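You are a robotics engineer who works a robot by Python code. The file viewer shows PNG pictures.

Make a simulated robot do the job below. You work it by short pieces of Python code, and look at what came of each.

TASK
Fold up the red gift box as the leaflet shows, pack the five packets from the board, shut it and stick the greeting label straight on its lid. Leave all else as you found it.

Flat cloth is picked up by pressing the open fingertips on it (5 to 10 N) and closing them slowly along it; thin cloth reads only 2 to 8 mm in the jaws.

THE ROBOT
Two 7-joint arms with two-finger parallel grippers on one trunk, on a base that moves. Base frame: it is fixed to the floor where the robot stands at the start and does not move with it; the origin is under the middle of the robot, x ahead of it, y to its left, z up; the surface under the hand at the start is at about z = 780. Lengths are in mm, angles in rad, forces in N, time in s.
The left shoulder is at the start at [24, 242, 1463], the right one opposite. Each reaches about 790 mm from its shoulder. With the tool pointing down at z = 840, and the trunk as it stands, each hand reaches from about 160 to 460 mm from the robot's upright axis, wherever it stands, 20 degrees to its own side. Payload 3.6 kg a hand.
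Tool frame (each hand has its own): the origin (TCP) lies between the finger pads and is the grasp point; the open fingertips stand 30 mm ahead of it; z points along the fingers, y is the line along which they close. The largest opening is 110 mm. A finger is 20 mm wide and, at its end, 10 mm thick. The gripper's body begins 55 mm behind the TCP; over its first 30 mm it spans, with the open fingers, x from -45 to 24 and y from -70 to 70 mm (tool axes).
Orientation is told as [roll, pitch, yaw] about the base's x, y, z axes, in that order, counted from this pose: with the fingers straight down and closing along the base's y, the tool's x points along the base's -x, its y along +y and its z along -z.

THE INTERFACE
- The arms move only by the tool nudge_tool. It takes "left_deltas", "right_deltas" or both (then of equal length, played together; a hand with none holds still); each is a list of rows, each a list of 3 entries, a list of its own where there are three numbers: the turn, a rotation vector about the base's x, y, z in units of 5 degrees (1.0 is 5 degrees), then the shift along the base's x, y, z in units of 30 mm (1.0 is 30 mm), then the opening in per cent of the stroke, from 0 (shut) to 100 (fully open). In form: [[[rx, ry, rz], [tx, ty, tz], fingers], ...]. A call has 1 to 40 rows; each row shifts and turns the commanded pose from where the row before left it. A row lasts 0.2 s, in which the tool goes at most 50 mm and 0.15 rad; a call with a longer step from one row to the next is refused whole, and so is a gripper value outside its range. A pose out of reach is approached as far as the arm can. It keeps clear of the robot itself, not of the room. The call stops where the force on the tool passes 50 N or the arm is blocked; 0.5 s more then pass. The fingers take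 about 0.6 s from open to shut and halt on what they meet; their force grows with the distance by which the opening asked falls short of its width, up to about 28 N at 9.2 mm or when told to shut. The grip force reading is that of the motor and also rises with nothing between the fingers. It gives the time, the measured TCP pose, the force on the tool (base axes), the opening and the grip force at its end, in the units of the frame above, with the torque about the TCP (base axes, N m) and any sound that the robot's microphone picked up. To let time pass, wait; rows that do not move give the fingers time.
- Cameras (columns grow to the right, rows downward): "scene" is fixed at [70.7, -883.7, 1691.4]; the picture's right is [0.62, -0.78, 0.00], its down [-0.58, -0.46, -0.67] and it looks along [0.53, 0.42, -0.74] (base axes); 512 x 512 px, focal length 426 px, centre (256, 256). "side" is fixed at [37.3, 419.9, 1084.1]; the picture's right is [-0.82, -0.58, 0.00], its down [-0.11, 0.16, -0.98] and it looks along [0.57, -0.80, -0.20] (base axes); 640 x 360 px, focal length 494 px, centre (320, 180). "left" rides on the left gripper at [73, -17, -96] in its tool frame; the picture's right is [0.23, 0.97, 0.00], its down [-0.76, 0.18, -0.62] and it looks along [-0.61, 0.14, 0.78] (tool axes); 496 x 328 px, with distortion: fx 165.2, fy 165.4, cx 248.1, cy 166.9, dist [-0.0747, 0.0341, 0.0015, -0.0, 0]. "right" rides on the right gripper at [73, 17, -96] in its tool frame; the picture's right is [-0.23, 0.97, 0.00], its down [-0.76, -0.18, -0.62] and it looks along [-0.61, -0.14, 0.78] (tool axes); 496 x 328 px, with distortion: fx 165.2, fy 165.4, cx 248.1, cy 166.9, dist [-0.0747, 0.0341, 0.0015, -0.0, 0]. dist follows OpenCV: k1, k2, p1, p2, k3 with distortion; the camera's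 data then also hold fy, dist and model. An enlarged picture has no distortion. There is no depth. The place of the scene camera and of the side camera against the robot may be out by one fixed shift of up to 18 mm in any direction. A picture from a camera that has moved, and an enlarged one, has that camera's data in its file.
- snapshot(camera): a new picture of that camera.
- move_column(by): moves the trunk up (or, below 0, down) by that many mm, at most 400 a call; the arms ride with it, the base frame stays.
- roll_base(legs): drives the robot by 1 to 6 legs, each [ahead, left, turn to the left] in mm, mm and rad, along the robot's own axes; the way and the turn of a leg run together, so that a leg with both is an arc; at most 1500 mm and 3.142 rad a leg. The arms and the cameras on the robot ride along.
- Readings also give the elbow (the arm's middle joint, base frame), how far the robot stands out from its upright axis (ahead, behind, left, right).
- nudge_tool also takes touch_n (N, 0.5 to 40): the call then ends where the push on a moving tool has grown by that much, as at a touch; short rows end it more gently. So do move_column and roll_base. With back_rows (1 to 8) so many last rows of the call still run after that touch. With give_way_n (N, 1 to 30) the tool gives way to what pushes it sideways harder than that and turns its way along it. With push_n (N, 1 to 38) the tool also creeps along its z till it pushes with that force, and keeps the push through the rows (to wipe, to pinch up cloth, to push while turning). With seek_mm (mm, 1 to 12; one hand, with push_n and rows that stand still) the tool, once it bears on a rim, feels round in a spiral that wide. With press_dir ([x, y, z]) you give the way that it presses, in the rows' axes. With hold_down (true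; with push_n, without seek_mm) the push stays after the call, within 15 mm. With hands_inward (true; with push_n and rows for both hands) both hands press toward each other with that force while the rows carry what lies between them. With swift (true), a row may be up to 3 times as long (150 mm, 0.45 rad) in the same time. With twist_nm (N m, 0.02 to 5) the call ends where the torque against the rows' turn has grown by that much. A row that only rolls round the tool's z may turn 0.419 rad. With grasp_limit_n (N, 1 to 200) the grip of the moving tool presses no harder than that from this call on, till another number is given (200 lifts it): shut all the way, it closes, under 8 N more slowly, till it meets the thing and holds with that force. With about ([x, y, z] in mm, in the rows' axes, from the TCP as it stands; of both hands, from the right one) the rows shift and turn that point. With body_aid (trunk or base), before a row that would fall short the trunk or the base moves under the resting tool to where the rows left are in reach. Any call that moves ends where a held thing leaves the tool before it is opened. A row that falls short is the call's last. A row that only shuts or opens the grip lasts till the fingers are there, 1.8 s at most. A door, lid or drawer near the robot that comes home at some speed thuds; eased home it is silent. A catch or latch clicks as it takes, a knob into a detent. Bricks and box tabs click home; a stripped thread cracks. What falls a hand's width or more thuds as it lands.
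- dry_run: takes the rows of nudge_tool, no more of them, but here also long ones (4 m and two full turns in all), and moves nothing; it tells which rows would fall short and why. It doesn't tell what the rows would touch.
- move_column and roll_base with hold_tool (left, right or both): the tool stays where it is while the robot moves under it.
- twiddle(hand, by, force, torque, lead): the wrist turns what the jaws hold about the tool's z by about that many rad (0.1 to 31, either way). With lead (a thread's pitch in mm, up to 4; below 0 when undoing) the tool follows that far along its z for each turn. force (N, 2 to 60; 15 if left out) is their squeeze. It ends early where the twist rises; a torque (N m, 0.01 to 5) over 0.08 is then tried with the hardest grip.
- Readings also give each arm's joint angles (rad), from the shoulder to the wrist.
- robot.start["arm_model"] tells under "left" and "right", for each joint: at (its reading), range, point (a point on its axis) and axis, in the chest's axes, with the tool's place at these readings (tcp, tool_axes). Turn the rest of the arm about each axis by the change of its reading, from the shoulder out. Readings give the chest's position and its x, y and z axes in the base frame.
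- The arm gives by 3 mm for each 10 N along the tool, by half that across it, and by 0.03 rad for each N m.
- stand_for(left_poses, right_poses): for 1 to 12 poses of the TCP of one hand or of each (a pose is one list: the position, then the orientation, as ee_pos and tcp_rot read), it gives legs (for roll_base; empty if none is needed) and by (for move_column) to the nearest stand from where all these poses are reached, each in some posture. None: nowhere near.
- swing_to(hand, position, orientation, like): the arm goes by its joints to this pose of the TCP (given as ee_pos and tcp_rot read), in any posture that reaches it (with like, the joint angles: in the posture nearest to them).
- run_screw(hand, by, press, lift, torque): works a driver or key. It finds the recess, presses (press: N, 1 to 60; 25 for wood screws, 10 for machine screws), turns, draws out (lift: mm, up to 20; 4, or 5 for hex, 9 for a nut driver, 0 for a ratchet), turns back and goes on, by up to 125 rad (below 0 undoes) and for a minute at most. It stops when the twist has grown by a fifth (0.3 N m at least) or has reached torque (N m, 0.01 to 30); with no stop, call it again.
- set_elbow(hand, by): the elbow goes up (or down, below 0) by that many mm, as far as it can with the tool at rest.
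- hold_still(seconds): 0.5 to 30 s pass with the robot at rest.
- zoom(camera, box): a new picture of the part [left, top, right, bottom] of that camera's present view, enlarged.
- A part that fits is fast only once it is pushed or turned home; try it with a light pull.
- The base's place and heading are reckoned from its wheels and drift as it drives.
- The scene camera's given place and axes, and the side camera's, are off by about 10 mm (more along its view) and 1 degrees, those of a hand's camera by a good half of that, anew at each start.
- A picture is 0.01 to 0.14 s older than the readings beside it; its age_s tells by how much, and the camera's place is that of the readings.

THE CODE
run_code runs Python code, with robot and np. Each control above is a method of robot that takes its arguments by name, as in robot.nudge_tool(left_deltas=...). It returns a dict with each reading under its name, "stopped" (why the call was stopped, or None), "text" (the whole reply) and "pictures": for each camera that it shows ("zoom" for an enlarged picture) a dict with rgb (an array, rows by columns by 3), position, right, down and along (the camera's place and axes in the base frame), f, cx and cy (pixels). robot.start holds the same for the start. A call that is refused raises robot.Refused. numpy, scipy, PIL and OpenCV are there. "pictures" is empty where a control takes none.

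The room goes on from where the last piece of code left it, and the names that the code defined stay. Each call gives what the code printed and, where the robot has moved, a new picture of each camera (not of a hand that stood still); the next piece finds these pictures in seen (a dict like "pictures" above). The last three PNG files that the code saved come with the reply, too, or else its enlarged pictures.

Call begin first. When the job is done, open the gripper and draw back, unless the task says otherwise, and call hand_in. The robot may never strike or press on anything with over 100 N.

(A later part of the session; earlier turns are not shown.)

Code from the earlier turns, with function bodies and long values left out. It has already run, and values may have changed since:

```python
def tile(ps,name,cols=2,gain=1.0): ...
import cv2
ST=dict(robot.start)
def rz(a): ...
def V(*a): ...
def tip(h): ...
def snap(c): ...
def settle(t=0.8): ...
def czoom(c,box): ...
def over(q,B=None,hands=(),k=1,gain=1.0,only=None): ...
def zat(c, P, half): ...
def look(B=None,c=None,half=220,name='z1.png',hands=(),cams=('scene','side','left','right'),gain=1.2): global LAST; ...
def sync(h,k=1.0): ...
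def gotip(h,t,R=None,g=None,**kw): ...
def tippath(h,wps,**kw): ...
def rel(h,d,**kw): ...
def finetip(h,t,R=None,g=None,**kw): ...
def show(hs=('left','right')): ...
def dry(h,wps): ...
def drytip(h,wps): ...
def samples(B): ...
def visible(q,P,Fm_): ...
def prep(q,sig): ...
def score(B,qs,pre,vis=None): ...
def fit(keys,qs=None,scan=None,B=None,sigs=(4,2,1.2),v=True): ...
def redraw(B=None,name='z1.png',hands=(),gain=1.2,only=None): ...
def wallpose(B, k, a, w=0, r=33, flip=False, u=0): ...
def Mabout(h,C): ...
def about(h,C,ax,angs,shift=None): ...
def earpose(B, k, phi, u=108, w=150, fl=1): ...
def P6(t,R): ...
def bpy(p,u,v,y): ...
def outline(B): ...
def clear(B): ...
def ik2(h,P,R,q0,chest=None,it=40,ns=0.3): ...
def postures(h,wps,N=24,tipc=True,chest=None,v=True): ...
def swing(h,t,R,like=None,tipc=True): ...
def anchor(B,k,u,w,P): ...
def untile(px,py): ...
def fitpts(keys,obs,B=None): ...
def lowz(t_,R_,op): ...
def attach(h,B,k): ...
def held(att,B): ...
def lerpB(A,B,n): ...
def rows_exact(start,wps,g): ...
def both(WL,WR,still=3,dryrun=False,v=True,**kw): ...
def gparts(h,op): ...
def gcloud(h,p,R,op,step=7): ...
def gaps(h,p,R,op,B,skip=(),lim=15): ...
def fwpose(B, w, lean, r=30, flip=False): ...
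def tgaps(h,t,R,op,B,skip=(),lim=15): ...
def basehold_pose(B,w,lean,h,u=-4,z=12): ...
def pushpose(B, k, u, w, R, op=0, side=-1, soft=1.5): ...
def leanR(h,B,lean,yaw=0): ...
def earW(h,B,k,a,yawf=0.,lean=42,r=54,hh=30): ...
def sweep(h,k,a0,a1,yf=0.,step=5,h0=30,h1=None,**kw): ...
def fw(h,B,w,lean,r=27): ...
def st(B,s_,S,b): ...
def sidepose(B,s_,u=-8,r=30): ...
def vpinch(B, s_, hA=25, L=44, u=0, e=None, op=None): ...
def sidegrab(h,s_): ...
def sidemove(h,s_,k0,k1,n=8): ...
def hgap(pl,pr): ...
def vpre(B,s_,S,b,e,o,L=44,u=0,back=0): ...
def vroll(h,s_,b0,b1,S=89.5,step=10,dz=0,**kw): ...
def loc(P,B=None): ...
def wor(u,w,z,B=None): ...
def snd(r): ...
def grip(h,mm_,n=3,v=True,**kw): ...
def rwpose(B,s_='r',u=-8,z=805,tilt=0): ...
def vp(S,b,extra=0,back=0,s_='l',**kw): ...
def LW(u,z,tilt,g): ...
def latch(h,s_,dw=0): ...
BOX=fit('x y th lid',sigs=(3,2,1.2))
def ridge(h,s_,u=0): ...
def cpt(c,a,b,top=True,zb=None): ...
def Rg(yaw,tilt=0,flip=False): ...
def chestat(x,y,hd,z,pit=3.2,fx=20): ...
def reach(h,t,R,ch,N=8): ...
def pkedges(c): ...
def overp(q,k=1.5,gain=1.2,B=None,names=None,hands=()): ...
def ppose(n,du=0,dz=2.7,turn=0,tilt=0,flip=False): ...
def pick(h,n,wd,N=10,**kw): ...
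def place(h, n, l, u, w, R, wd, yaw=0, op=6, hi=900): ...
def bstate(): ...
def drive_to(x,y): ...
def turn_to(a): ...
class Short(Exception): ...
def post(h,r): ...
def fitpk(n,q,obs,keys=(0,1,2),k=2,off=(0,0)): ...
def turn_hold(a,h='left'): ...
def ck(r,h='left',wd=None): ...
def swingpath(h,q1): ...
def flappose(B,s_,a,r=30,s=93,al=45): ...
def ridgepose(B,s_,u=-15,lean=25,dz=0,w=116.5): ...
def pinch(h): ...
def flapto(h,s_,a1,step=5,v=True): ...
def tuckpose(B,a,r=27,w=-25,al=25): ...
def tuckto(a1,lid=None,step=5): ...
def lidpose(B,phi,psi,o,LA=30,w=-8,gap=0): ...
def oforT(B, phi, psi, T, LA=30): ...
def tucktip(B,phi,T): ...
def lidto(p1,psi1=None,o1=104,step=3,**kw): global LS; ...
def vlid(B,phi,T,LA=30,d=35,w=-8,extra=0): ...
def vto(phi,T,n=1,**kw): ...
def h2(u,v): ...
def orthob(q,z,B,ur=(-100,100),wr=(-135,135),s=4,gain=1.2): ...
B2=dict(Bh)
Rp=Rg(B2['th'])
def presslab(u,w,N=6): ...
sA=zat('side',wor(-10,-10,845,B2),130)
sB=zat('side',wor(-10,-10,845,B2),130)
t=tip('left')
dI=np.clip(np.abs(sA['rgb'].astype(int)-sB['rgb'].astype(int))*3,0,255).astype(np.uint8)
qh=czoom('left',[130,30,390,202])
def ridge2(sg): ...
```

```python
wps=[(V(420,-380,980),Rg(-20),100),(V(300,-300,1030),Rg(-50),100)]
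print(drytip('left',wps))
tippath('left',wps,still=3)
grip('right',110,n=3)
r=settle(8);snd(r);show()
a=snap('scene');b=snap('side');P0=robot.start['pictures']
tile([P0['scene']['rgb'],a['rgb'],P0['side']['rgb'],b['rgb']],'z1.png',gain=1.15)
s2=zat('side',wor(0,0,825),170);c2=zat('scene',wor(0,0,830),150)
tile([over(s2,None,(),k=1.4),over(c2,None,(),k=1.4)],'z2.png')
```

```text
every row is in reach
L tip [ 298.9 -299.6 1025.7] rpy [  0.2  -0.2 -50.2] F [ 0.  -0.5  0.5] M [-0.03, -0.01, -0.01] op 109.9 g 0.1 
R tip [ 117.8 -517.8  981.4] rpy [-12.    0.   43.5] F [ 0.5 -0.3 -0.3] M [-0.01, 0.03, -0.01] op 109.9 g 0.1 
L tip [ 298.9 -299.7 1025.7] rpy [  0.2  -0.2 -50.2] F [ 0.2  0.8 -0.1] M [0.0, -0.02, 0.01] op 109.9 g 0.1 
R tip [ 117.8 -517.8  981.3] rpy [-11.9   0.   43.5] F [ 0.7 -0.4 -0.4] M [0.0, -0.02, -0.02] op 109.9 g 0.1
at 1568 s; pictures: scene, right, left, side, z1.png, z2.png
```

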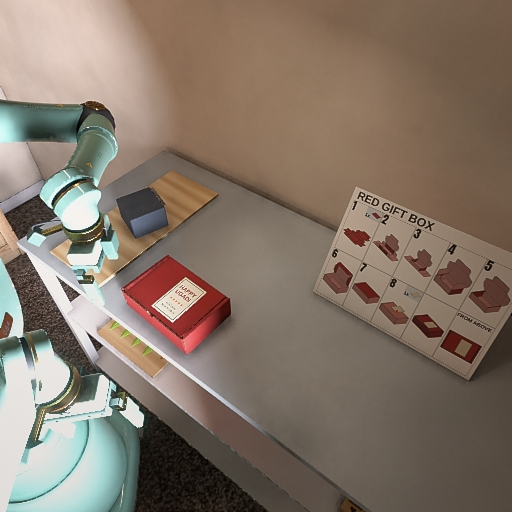

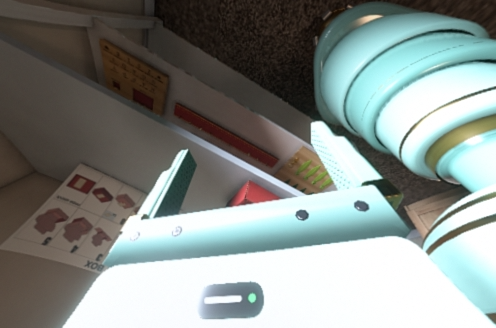

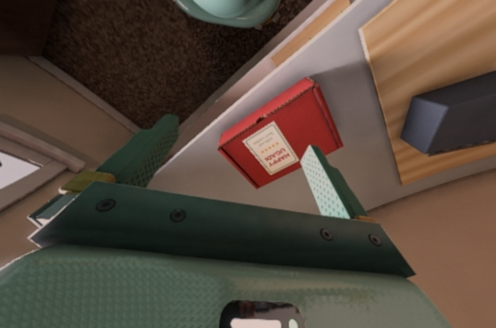

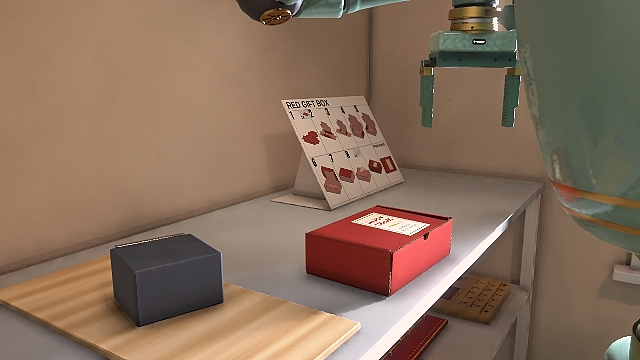

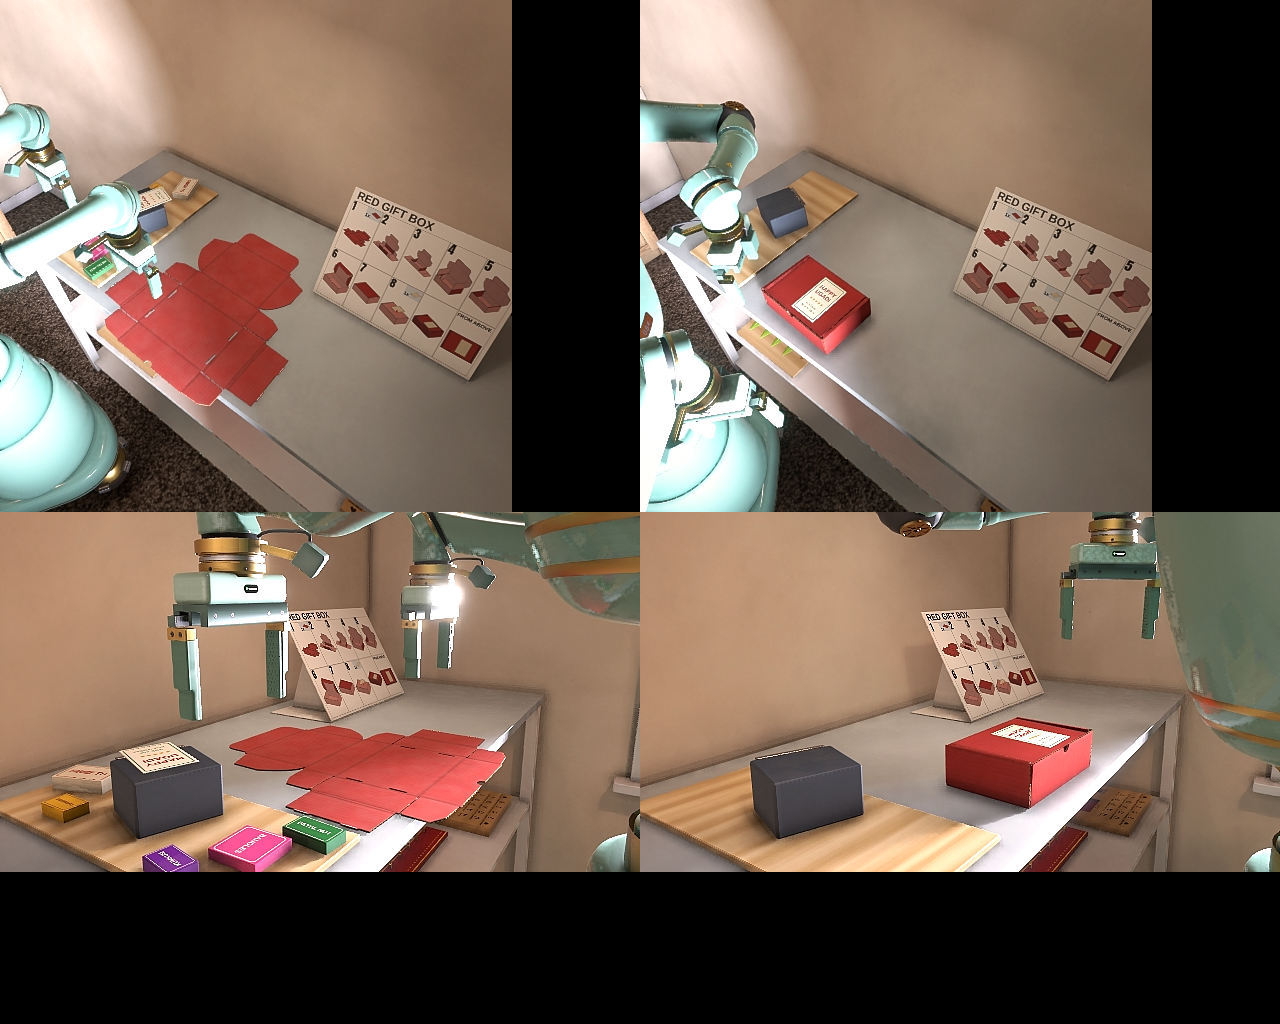

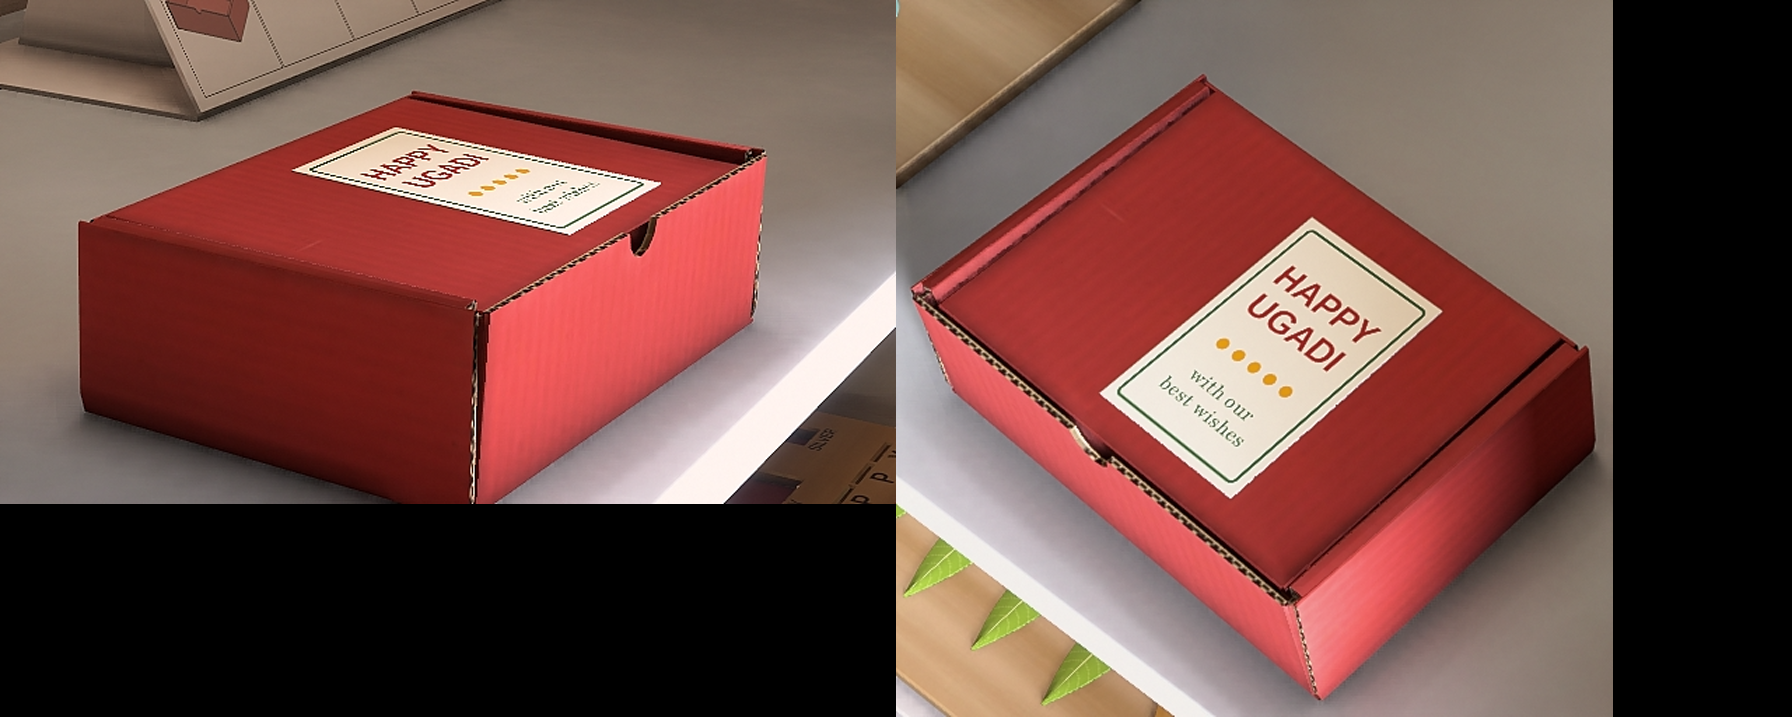

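Request:
hand_in()

```text
Handed in.
```

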